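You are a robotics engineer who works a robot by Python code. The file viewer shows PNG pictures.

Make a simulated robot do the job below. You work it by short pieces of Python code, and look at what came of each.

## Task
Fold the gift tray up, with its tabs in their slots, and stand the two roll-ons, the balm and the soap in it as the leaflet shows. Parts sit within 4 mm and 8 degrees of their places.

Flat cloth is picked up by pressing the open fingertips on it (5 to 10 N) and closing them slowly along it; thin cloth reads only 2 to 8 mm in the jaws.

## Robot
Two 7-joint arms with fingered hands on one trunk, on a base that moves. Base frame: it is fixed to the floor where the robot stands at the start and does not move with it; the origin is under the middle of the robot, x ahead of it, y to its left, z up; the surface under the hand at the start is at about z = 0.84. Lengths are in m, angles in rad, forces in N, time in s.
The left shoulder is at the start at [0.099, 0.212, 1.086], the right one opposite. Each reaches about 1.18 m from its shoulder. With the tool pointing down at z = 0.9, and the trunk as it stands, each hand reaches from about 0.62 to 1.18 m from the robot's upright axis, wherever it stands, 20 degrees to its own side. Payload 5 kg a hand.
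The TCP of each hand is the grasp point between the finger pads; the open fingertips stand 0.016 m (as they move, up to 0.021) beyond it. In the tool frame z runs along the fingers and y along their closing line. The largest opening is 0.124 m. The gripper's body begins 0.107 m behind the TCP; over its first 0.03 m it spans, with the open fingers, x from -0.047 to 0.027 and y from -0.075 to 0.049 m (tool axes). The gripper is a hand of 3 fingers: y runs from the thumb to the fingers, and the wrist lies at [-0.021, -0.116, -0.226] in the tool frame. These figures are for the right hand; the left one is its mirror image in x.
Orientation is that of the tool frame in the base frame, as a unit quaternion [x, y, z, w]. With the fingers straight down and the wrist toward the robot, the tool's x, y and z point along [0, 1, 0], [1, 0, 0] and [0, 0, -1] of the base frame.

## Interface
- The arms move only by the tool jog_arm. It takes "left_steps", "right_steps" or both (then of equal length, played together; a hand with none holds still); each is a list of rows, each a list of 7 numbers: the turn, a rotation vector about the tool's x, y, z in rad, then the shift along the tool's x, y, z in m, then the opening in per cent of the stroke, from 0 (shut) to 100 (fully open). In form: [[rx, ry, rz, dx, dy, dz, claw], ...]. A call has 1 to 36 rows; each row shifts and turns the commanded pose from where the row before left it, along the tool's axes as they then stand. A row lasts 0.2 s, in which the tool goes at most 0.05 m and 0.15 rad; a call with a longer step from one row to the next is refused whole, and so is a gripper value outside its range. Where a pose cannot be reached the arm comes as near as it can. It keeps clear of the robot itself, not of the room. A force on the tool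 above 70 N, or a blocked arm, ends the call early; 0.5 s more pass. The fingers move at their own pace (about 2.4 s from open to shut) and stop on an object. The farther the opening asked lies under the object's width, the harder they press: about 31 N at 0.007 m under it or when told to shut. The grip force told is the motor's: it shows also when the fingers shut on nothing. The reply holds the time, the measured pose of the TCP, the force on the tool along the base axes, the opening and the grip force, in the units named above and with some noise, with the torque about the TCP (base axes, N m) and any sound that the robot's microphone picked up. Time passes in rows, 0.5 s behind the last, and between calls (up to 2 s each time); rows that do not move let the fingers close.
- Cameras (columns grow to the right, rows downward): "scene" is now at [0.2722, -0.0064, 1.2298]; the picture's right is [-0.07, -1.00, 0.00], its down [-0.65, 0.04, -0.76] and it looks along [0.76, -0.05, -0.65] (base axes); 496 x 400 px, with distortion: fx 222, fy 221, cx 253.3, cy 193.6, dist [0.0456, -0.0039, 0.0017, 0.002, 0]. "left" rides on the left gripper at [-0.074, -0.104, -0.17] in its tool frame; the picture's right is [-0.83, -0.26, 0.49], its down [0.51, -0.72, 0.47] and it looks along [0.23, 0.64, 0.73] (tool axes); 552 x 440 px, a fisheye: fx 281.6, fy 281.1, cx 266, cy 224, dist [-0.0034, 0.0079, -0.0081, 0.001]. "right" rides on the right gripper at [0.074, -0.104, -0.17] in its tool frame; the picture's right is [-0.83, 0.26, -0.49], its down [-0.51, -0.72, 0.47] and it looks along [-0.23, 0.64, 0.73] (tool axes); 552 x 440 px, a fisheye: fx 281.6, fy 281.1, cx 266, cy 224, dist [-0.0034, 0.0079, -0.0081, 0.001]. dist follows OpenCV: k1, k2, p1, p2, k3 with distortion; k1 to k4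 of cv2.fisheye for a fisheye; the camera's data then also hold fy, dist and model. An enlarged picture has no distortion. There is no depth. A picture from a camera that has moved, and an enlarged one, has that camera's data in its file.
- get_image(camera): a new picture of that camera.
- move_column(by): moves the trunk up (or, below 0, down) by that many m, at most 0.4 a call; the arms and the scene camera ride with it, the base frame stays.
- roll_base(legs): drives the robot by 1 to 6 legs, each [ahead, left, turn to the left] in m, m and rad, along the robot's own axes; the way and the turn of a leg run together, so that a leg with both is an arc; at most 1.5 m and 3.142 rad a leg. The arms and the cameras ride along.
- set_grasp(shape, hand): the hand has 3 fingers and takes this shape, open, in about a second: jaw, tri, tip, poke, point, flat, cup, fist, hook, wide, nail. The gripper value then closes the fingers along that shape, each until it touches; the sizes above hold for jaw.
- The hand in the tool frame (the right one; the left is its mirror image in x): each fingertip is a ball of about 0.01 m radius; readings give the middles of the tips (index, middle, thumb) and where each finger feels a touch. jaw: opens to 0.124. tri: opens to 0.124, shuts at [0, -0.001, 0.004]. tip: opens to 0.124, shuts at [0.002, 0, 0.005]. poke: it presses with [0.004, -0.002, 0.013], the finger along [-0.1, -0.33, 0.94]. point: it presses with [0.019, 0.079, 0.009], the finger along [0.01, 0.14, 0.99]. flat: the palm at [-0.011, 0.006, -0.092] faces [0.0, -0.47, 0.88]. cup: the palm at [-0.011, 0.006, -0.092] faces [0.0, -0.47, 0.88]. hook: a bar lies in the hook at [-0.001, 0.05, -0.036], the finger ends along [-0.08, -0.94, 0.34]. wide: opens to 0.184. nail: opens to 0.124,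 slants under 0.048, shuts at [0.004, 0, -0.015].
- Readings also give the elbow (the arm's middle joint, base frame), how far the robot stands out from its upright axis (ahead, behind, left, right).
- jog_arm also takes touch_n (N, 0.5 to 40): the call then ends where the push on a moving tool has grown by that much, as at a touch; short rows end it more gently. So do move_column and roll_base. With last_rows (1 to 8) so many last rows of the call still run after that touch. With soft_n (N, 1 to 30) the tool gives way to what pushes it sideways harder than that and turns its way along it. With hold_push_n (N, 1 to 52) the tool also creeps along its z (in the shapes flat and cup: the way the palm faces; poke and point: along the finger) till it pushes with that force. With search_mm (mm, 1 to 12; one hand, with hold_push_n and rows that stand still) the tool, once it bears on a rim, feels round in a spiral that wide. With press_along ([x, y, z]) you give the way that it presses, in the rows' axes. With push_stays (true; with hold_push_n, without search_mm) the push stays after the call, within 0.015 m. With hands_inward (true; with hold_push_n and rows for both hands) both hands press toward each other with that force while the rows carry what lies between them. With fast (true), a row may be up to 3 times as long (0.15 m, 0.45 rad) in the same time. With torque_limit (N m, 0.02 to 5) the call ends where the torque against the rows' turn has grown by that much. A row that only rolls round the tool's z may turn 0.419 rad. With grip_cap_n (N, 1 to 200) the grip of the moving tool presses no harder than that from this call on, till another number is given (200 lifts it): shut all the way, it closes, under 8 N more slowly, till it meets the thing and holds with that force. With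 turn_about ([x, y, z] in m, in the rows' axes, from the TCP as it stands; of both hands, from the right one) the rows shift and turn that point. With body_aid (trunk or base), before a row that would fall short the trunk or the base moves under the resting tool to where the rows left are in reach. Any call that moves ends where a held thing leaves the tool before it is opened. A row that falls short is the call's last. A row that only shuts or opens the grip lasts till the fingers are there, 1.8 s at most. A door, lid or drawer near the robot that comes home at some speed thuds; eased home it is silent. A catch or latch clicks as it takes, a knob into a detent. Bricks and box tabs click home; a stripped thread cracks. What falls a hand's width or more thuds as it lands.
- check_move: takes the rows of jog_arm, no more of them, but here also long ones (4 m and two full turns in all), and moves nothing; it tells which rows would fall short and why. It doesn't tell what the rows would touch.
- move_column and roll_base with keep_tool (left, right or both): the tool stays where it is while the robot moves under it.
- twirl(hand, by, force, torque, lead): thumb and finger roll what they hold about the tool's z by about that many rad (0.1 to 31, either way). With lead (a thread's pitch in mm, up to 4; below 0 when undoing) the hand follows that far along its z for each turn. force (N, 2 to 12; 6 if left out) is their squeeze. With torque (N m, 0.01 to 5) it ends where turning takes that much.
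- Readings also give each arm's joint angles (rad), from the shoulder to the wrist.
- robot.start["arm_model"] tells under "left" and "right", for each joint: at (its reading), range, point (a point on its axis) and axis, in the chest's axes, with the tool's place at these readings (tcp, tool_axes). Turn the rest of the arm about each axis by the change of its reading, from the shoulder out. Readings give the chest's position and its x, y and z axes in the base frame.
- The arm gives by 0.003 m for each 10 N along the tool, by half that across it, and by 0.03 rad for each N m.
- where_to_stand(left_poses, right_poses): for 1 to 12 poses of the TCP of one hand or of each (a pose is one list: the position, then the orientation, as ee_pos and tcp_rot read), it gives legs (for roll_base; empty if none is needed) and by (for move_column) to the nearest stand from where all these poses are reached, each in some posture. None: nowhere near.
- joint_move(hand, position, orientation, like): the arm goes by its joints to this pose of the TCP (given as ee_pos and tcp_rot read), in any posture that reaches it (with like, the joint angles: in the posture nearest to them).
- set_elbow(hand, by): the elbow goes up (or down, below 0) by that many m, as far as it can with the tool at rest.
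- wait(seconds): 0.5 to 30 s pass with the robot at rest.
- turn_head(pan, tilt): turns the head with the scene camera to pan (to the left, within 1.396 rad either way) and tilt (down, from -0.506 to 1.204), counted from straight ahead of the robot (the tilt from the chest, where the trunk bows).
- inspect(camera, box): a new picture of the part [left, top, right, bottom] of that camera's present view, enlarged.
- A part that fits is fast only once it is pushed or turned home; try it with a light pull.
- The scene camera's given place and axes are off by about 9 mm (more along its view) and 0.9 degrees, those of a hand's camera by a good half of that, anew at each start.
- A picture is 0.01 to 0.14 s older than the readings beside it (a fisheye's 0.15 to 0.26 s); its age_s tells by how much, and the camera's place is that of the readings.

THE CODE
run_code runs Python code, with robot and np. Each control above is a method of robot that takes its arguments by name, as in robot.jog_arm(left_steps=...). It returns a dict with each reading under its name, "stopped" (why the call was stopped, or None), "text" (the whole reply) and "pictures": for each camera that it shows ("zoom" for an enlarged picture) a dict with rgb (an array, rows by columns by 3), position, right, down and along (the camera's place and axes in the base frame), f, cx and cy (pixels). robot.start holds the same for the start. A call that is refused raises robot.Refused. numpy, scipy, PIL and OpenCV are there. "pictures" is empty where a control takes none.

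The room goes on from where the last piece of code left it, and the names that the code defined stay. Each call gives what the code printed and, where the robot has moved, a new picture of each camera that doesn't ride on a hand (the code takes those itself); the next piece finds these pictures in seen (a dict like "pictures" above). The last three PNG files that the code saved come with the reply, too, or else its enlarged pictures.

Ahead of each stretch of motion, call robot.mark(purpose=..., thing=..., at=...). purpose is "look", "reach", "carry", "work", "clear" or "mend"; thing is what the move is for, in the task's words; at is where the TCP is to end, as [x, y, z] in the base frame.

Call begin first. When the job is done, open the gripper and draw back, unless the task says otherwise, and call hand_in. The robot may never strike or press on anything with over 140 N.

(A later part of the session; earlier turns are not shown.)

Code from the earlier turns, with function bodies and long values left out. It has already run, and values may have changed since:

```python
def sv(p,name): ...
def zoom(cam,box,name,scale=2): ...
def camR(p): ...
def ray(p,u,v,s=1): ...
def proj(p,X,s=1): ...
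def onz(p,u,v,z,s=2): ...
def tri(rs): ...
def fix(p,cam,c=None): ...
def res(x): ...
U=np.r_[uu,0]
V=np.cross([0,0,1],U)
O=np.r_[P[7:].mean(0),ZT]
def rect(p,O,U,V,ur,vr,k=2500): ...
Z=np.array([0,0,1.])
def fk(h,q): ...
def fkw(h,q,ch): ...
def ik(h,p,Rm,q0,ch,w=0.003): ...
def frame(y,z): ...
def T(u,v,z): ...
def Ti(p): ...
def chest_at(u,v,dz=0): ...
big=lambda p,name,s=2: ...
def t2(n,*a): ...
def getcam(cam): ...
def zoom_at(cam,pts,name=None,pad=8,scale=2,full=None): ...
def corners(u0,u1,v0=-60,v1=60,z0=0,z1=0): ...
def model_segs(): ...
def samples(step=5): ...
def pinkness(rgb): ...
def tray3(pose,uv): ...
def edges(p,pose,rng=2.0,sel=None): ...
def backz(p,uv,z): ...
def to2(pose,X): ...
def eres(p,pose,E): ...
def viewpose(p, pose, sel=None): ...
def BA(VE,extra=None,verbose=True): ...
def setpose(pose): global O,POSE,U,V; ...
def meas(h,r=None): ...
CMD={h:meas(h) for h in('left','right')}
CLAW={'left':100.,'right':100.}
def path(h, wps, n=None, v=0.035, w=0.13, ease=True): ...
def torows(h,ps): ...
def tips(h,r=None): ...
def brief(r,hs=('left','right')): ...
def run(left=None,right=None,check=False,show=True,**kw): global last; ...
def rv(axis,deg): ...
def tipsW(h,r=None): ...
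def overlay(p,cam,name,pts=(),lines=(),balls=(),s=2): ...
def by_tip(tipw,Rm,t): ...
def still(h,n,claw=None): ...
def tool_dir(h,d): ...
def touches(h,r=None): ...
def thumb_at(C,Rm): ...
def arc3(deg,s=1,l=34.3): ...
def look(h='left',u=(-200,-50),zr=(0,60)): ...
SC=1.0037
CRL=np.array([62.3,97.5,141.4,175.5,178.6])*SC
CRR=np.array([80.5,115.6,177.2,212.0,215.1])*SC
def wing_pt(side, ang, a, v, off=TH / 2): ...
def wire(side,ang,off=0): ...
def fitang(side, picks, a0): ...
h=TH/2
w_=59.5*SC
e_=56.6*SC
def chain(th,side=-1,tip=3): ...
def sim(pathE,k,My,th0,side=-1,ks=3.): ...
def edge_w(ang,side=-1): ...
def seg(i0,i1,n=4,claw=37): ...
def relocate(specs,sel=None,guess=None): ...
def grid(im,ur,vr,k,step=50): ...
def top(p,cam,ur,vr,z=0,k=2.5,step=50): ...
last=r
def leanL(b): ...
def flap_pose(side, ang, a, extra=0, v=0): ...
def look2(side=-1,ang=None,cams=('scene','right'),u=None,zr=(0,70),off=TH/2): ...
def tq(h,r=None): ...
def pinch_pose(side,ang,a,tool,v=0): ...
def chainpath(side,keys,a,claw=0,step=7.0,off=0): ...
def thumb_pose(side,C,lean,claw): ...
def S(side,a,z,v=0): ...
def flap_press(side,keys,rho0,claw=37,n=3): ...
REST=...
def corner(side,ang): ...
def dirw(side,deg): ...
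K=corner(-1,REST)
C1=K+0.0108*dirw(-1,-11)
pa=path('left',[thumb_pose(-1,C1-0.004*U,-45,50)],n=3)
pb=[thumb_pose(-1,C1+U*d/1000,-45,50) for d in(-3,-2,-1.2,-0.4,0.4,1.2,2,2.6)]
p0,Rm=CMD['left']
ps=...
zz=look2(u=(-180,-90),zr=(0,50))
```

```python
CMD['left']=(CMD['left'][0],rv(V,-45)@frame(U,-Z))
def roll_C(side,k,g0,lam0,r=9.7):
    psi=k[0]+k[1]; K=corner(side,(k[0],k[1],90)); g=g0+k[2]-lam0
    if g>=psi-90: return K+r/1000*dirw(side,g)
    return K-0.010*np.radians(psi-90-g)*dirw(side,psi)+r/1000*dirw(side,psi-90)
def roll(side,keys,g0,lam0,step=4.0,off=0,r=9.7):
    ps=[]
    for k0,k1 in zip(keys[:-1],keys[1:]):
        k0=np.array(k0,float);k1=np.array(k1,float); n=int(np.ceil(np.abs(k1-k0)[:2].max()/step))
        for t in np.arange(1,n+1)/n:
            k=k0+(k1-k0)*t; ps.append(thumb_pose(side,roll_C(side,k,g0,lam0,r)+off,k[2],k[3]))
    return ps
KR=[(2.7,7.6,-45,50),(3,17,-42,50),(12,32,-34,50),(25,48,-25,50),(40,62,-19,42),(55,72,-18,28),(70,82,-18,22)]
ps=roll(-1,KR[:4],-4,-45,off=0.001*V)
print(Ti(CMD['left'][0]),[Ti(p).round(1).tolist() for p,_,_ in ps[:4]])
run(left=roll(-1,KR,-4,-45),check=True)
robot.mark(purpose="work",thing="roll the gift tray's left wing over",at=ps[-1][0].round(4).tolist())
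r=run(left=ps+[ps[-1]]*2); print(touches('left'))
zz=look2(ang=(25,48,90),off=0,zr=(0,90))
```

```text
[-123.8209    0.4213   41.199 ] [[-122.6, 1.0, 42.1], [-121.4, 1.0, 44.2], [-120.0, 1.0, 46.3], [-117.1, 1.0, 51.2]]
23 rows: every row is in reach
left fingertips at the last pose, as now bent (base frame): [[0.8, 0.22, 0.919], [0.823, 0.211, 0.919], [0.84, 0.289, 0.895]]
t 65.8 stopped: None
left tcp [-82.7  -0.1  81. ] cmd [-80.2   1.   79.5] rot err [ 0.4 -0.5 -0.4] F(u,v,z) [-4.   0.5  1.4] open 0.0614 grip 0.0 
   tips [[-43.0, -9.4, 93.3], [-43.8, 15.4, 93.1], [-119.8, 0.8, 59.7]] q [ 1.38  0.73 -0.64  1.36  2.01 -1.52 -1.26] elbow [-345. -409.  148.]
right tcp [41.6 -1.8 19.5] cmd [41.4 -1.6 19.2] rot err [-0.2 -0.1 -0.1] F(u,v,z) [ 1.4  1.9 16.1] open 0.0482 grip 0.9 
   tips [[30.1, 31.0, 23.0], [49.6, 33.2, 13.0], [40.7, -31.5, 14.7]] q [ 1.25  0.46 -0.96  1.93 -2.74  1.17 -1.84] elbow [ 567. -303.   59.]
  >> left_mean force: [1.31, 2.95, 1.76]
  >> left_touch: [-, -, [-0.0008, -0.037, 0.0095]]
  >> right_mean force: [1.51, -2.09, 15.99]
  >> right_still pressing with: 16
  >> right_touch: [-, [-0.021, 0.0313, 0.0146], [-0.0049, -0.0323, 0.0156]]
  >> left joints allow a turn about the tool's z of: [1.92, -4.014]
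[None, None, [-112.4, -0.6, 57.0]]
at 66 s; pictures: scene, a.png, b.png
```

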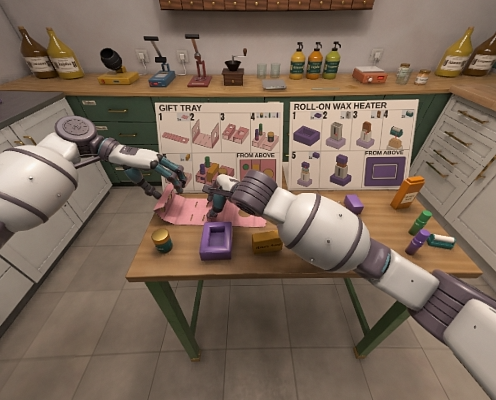

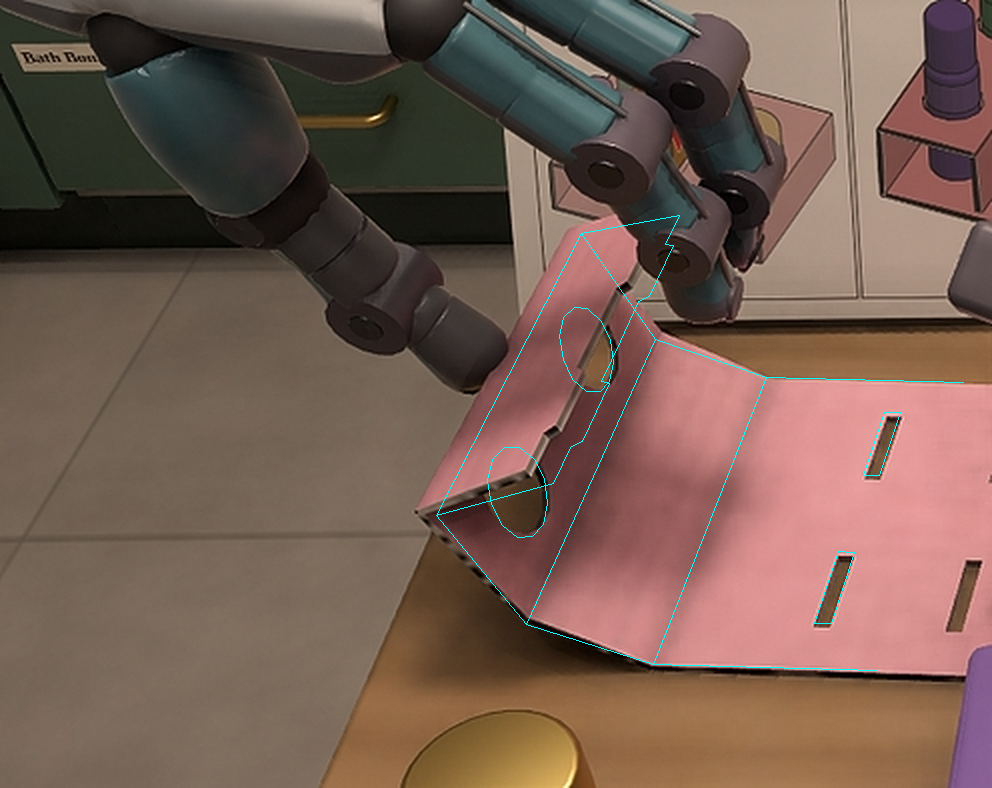

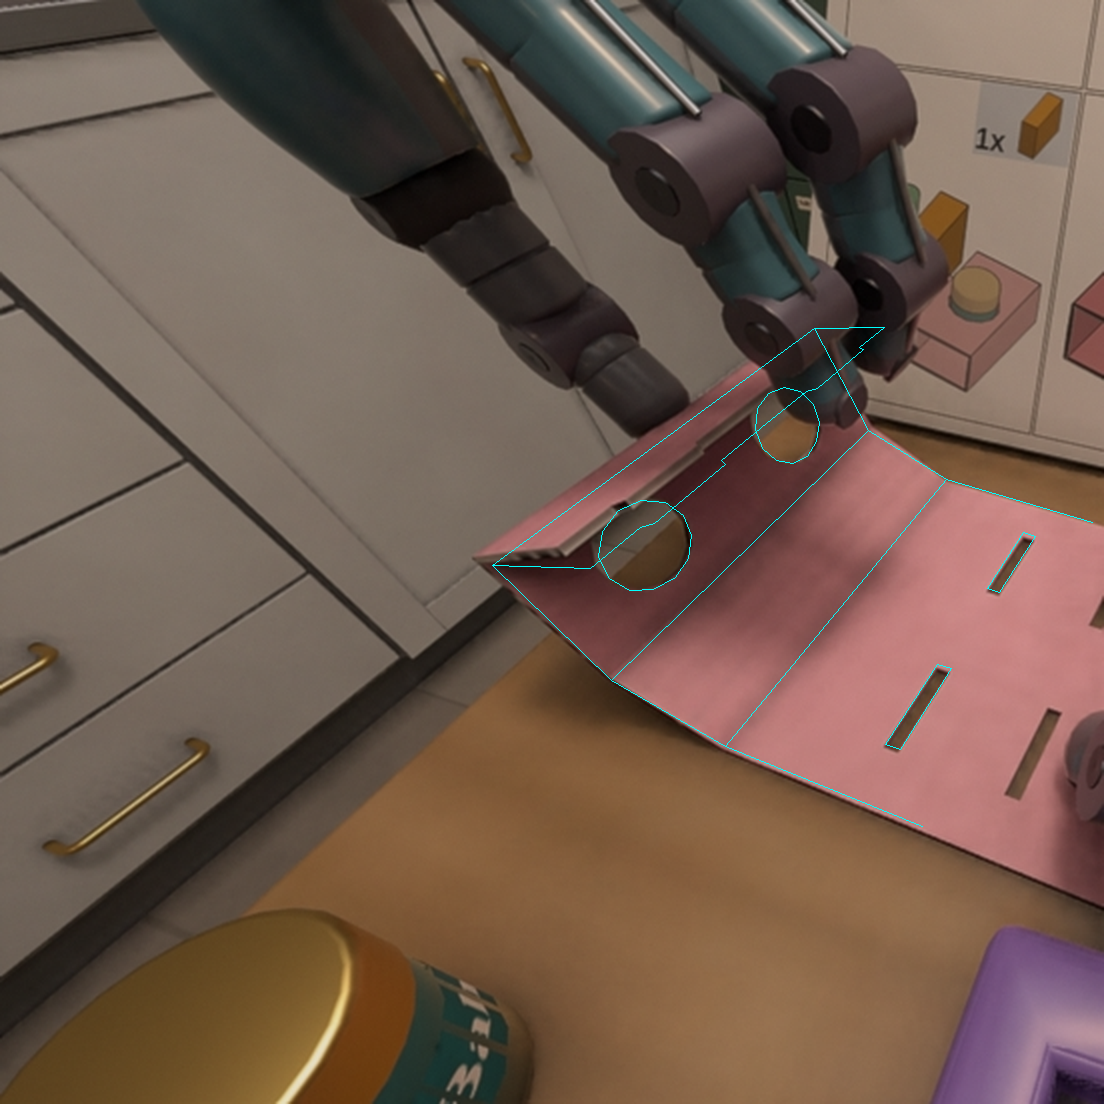

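```python
ps=roll(-1,KR[3:],-4,-45,off=0.001*V+0.0015*U-0.001*Z)
r=run(left=ps+[ps[-1]]*2); print(touches('left'))
zz=look2(ang=(70,82,90),off=0,u=(-100,30),zr=(0,70))
```

```text
t 69.1 stopped: None
left tcp [-23.4  -0.   68.8] cmd [-22.4   1.   68. ] rot err [ 0.  -0.4 -0.2] F(u,v,z) [-0.7 -1.4  2.3] open 0.0238 grip 0.0 
   tips [[-2.2, -7.8, 69.8], [-0.8, 14.9, 70.8], [-41.7, -0.7, 60.0]] q [ 1.4   0.69 -0.72  1.46  1.89 -1.44 -1.15] elbow [-327. -388.  149.]
right tcp [41.6 -1.9 19.5] cmd [41.4 -1.6 19.2] rot err [-0.1 -0.2 -0.2] F(u,v,z) [-0.   3.3 15.9] open 0.0482 grip 0.5 
   tips [[30.1, 30.9, 23.1], [49.5, 33.0, 13.0], [40.7, -31.7, 14.6]] q [ 1.25  0.46 -0.96  1.93 -2.74  1.17 -1.84] elbow [ 569. -303.   56.]
  >> left_mean force: [0.42, 0.81, 1.57]
  >> left_touch: [-, -, [-0.005, -0.0244, 0.0165]]
  >> right_mean force: [1.41, -1.34, 15.68]
  >> right_still pressing with: 16
  >> right_touch: [-, [-0.0206, 0.0307, 0.0146], [-0.0043, -0.0313, 0.0147]]
  >> left joints allow a turn about the tool's z of: [2.094, -3.84]
[None, None, [-41.6, -4.8, 45.6]]
at 70 s; pictures: scene, a.png, b.png
```

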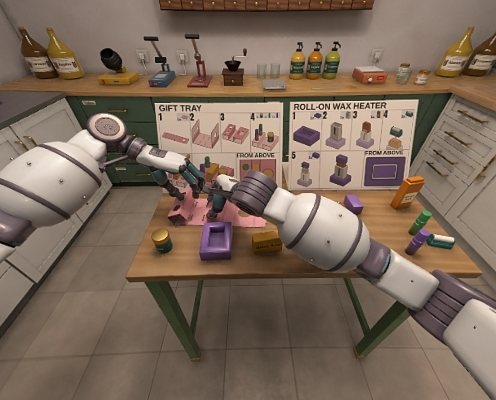

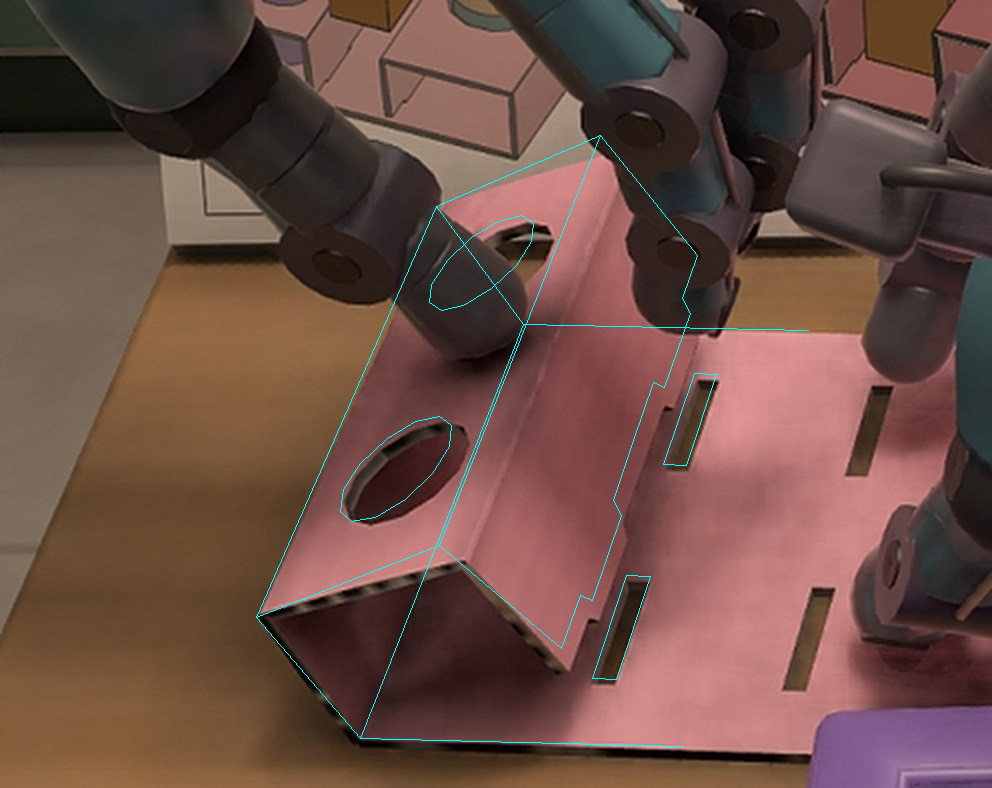

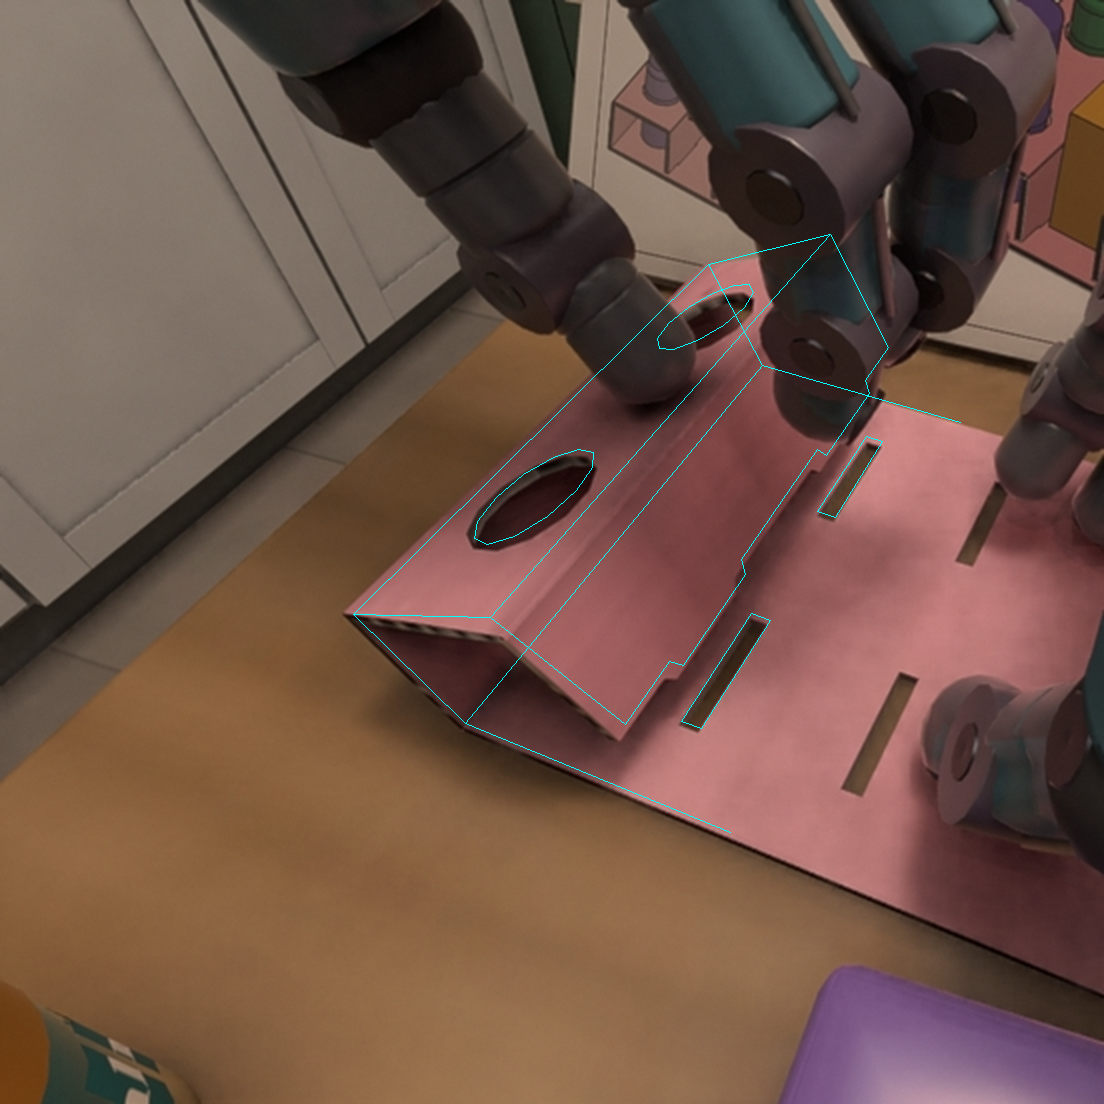

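```python
A=fitang(-1,[(zz[0],'scene',(263,617),CRL[1],-w_,0),(zz[0],'scene',(462,566),CRL[2],-w_,0),(zz[0],'scene',(565,671),CRL[3],-e_,0),(zz[1],'right',(350,615),CRL[1],-w_,0),(zz[1],'right',(499,638),CRL[2],-w_,0),(zz[1],'right',(617,740),CRL[3],-e_,0)],[70,88,90])
for n,a,b in (('c1',(358,741),(465,726)),('c2',(263,617),(350,615)),('c3',(462,566),(499,638)),('sh',(565,671),(617,740)),('slot',(604,683),(691,727)),('slotR',(795,690),(852,793))):
    X,e=tri([ray(fix(zz[0],'scene'),*a,2),ray(fix(zz[1],'right'),*b,2)]); print(n,Ti(X).round(1),e, [Ti(o+d*(-w_/1000-(o-O)@V)/(d@V)).round(1) for o,d in (ray(fix(zz[0],'scene'),*a,2),ray(fix(zz[1],'right'),*b,2))])
print([Ti(wing_pt(-1,A,a,0,0)).round(1) for a in CRL])
for z,c,n in zip(zz,('scene','right'),'ab'): overlay(z,c,n+'.png',lines=wire(-1,A,-h))
```

```text
angles [70.2 88.3 90.9] res [-6.  1. -6. -3. -6.  0.  4. -0. 11. -2.  8. -2.]
c1 [-63.1 -59.8  -2.1] [0.1, 0.1] [array([-63.2, -59.7,  -2.1]), array([-63.2, -59.7,  -2.5])]
c2 [-72.6 -61.1  34.3] [0.5, 0.5] [array([-73.2, -59.7,  32.3]), array([-75.8, -59.7,  31.3])]
c3 [-31.9 -62.2  51. ] [1.0, 1.0] [array([-32.6, -59.7,  47.4]), array([-36.5, -59.7,  46.1])]
sh [-19.9 -59.1  19.4] [1.0, 1.0] [array([-18.8, -59.7,  19.5]), array([-19.5, -59.7,  22.2])]
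slot [-19.1 -43.9  -1.2] [0.0, 0.0] [array([-12. , -59.7,  16.5]), array([ -0.4, -59.7,  40.2])]
slotR [ 18.6 -44.7  -0.9] [0.1, 0.1] [array([ 24.3, -59.7,  15.9]), array([ 28.8, -59.7,  38.8])]
[array([-62.5,  -0. ,  -1.1]), array([-74.5,   0. ,  32.1]), array([-33.5,   0. ,  48.3]), array([-21.4,   0. ,  16.3]), array([-20.3,   0. ,  13.3])]
at 70 s; pictures: a.png, b.png
```

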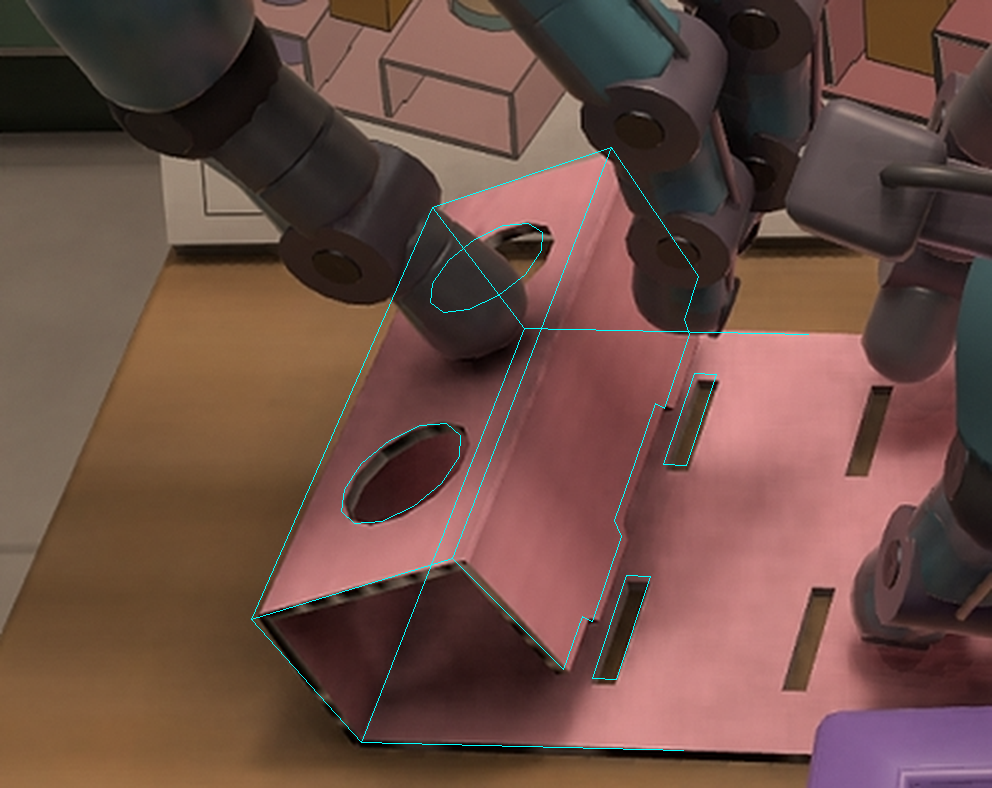

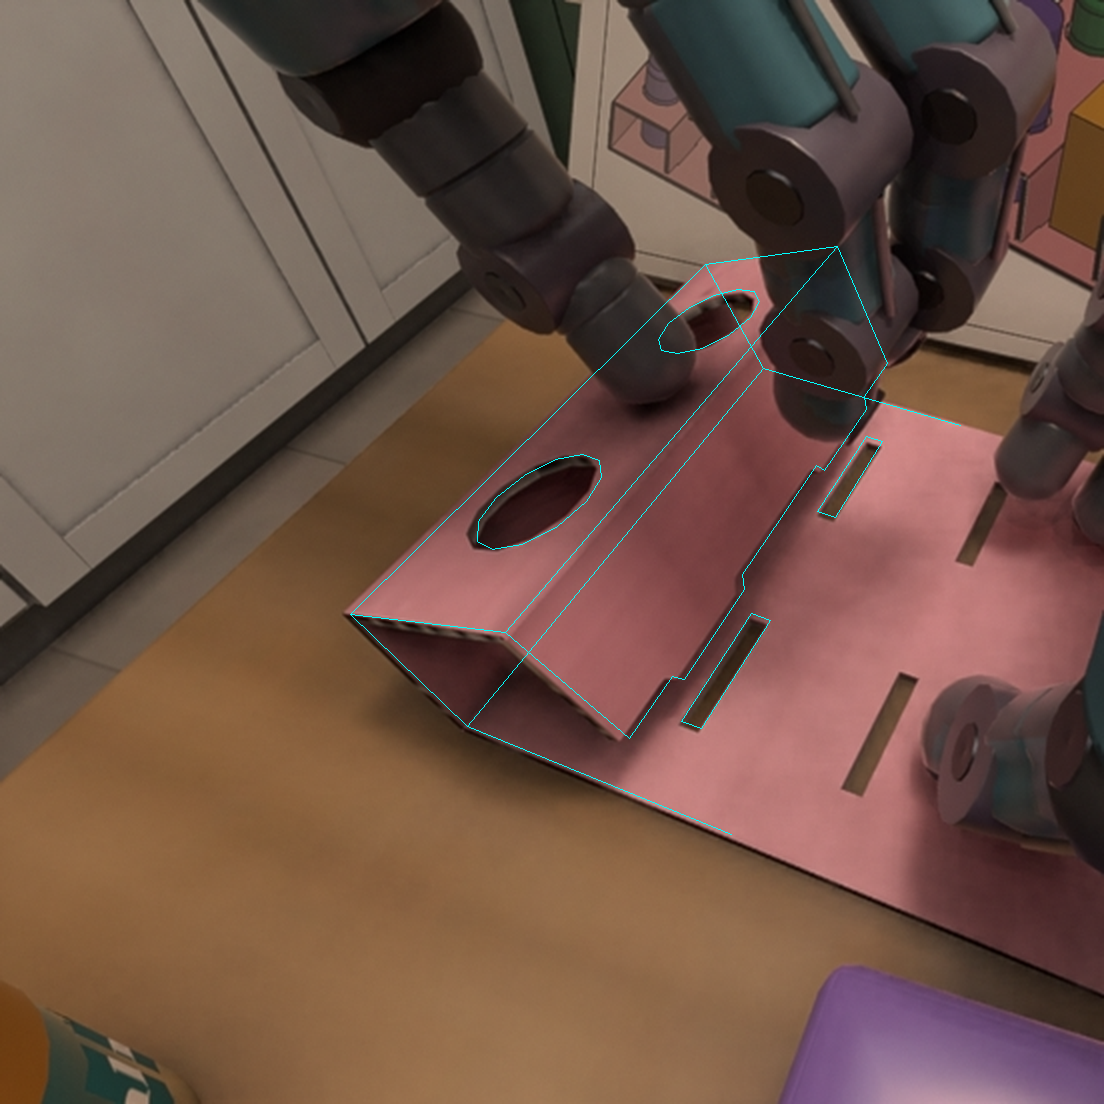

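```python
def swing(side,Pc,A0,A1,n):
    # displacements of a point fixed on the top panel
    def fr(A): 
        psi=A[0]+A[1]; return wing_pt(side,A,(CRL if side<0 else CRR)[1],0,0),dirw(side,psi),dirw(side,psi-90)
    o,t,nn=fr(A0); a=(Pc-o)@t; b=(Pc-o)@nn; out=[]
    for s in np.arange(1,n+1)/n:
        o1,t1,n1=fr(np.array(A0)*(1-s)+np.array(A1)*s); out.append(o1+a*t1+b*n1-(o+a*t+b*nn))
    return out
p0,Rm=CMD['left']
ps=[(p0+d,Rm,CLAW['left']) for d in swing(-1,T(-41.6,0,46),(70.5,88.5,90.5),(84,89.5,90.5),5)]
robot.mark(purpose="work",thing="put the left tabs into their slots",at=ps[-1][0].round(4).tolist())
r=run(left=ps+[ps[-1]],touch_n=5); print(touches('left'))
zz=look2(u=(-70,10),zr=(0,40))
```

```text
t 71.1 stopped: None
left tcp [-12.2   2.2  61.9] cmd [-11.9   1.   61.2] rot err [ 0.1 -0.2 -0.4] F(u,v,z) [-0.1 -0.8  2.7] open 0.0275 grip 0.0 
   tips [[11.3, -6.0, 64.4], [10.8, 16.9, 64.0], [-34.0, 2.0, 52.3]] q [ 1.41  0.69 -0.74  1.46  1.88 -1.42 -1.15] elbow [-327. -388.  149.]
right tcp [41.6 -1.9 19.5] cmd [41.4 -1.6 19.2] rot err [-0.1 -0.2 -0.2] F(u,v,z) [ 1.9  2.5 16.7] open 0.0482 grip 0.4 
   tips [[30.1, 30.9, 23.1], [49.5, 33.0, 13.0], [40.7, -31.7, 14.6]] q [ 1.25  0.46 -0.96  1.93 -2.74  1.17 -1.84] elbow [ 565. -302.   56.]
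  >> left_touch: [-, -, [-0.0057, -0.027, 0.0162]]
  >> right_still pressing with: 16
  >> right_touch: [-, [-0.021, 0.0307, 0.0147], [-0.0047, -0.0318, 0.0154]]
  >> left joints allow a turn about the tool's z of: [2.094, -3.84]
[None, None, [-32.9, -3.3, 38.2]]
at 71 s; pictures: scene, a.png, b.png
```

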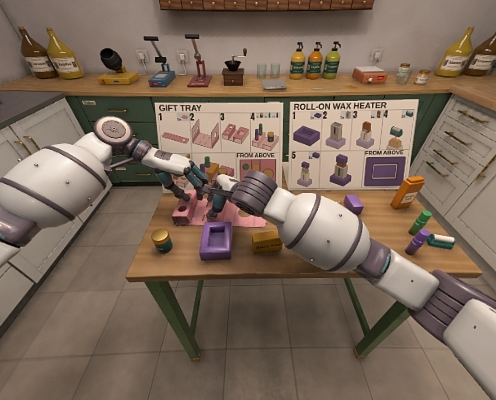

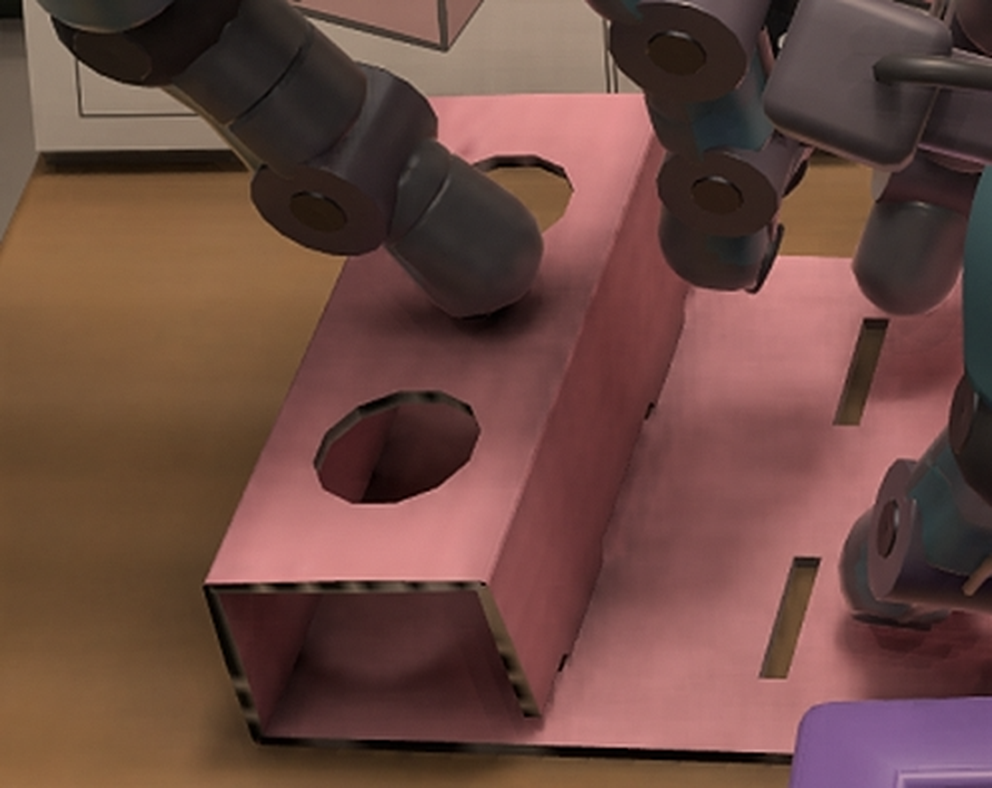

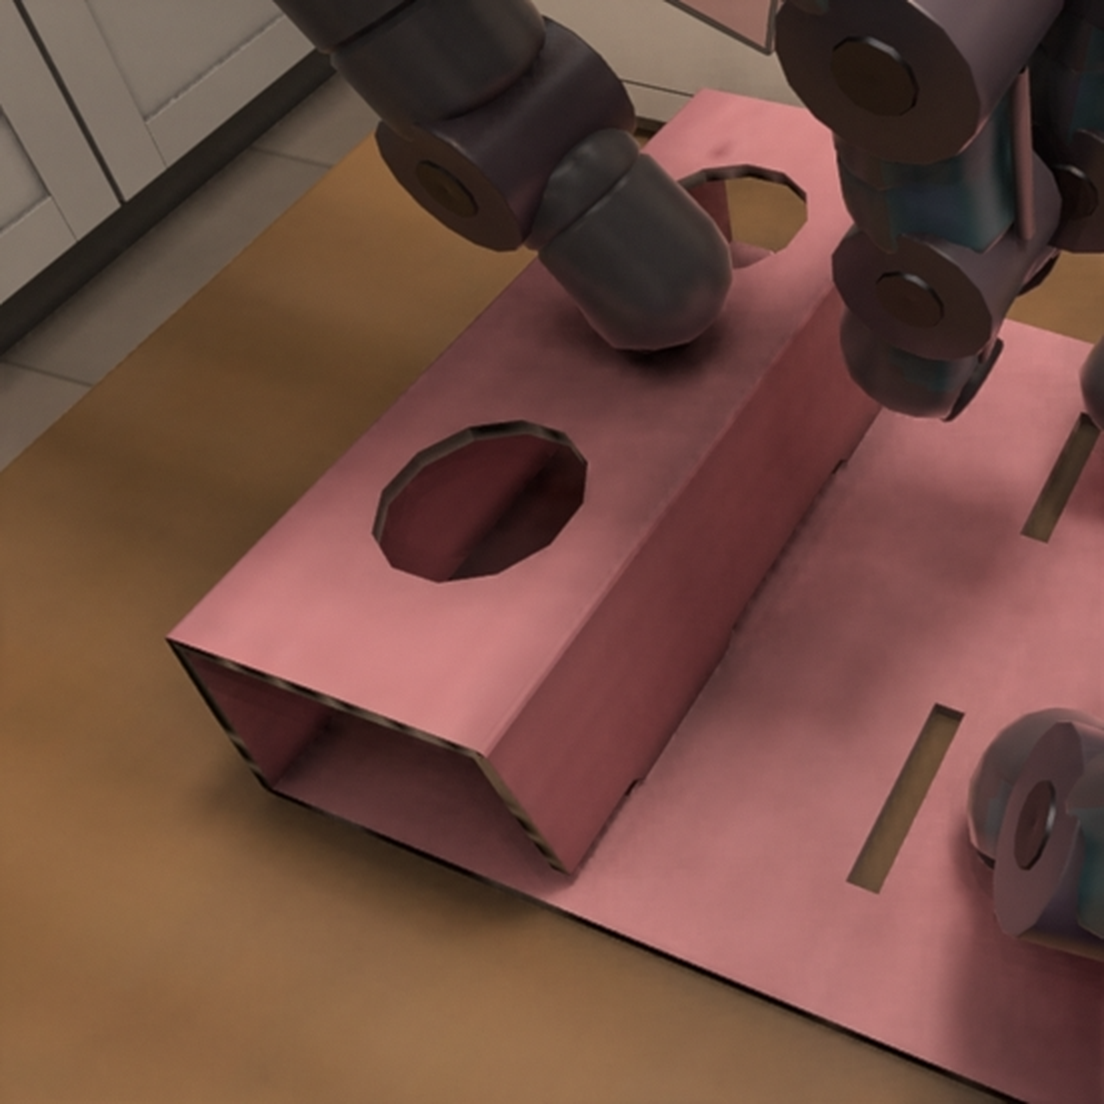

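```python
A=fitang(-1,[(zz[0],'scene',(206,583),CRL[1],-w_,-h),(zz[0],'scene',(489,582),CRL[2],-w_,-h),(zz[0],'scene',(542,715),CRL[3],-e_,-h),(zz[1],'right',(167,638),CRL[1],-w_,-h),(zz[1],'right',(483,755),CRL[2],-w_,-h),(zz[1],'right',(571,874),CRL[3],-e_,-h)],[85,89,90])
print([Ti(wing_pt(-1,A,a,0,0)).round(1) for a in CRL])
z1_=zoom_at('scene',corners(-35,25,-62,-10,0,8),pad=1); z2_=zoom_at('right',corners(-35,25,-62,-10,0,8),pad=2)
sl=[[T(s*18.8+a,-30+b,0) for a,b in((-2.4,-14),(-2.4,14),(2.4,14),(2.4,-14),(-2.4,-14))] for s in(-1,1)]
overlay(z1_,'scene','a.png',lines=sl); overlay(z2_,'right','b.png',lines=sl); overlay(z2_,'right','c.png')
```

```text
angles [90.2 88.9 90.7] res [-0.  0. -2.  0. -1.  4.  2. -4.  3. -4.  1. -1.]
[array([-62.5,  -0. ,  -1.1]), array([-62.4,   0. ,  34.2]), array([-18.4,  -0. ,  34.9]), array([-18.2,   0. ,   0.7]), array([-18.2,  -0. ,  -2.4])]
at 71 s; pictures: a.png, b.png, c.png
```

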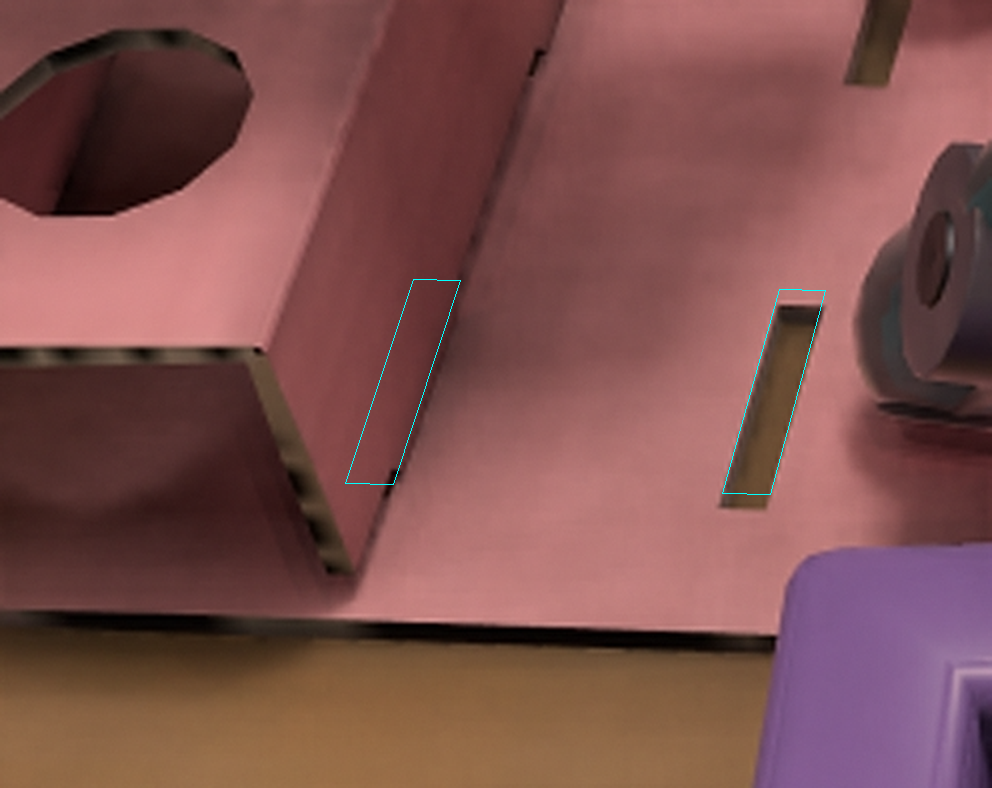

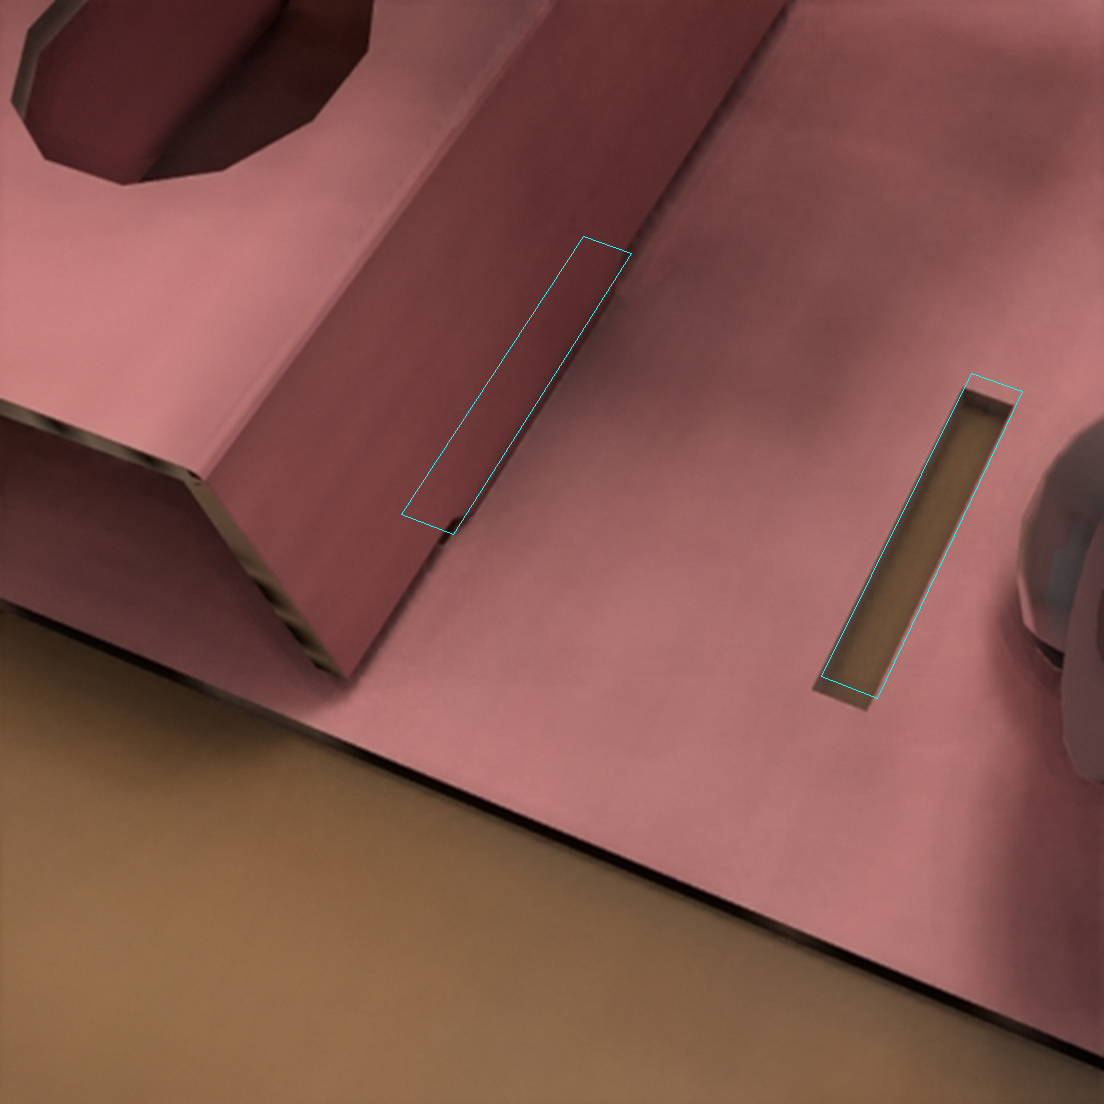

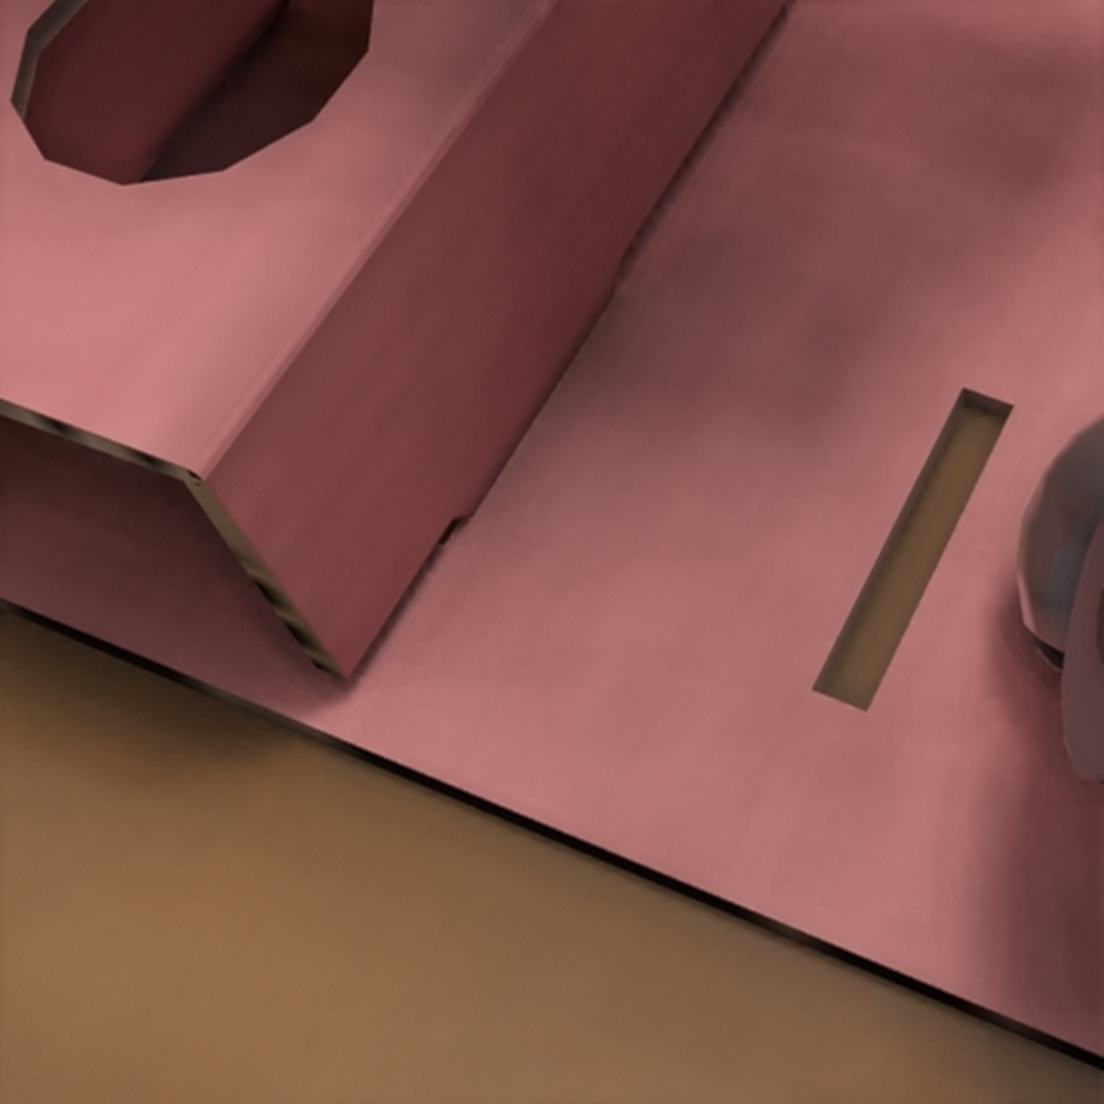

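```python
p0,Rm=CMD['left']
ps=[(p0+(U*a-Z*b)/1000,Rm,CLAW['left']) for a,b in((0,1),(-0.2,2),(-0.4,3),(-0.4,4),(-0.4,5),(-0.4,5),(-0.4,5))]
robot.mark(purpose="work",thing="press the left tabs home",at=ps[-1][0].round(4).tolist())
r=run(left=ps,touch_n=9); print(touches('left'))
z1_=zoom_at('scene',corners(-70,25,-62,-10,0,38),pad=1); z2_=zoom_at('right',corners(-35,25,-62,-10,0,8),pad=2)
overlay(z1_,'scene','a.png'); overlay(z2_,'right','b.png')
```

```text
t 73.1 stopped: None
left tcp [-12.8   0.1  61.3] cmd [-12.3   1.   56.2] rot err [ 0.1 -0.7 -0.3] F(u,v,z) [-0.6  0.5 10.8] open 0.0279 grip 0.0 
   tips [[10.8, -8.1, 63.7], [10.2, 14.8, 63.5], [-34.6, -0.1, 51.8]] q [ 1.4   0.69 -0.74  1.46  1.88 -1.42 -1.15] elbow [-325. -389.  146.]
right tcp [41.6 -2.1 19.5] cmd [41.4 -1.6 19.2] rot err [-0.1 -0.2 -0.2] F(u,v,z) [ 0.7  3.1 15.9] open 0.0482 grip 0.8 
   tips [[30.2, 30.7, 23.1], [49.6, 32.9, 13.0], [40.7, -31.9, 14.6]] q [ 1.25  0.46 -0.96  1.93 -2.74  1.17 -1.84] elbow [ 565. -302.   56.]
  >> left_mean force: [1.06, -0.01, 9.61]
  >> left_touch: [-, -, [-0.0039, -0.0268, 0.0162]]
  >> right_mean force: [2.46, -1.06, 15.5]
  >> right_still pressing with: 16
  >> right_touch: [-, [-0.0216, 0.0309, 0.0145], [-0.0047, -0.032, 0.0142]]
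  >> left joints allow a turn about the tool's z of: [2.094, -3.665]
[None, None, [-33.4, -3.5, 37.7]]
at 73 s; pictures: scene, a.png, b.png
```

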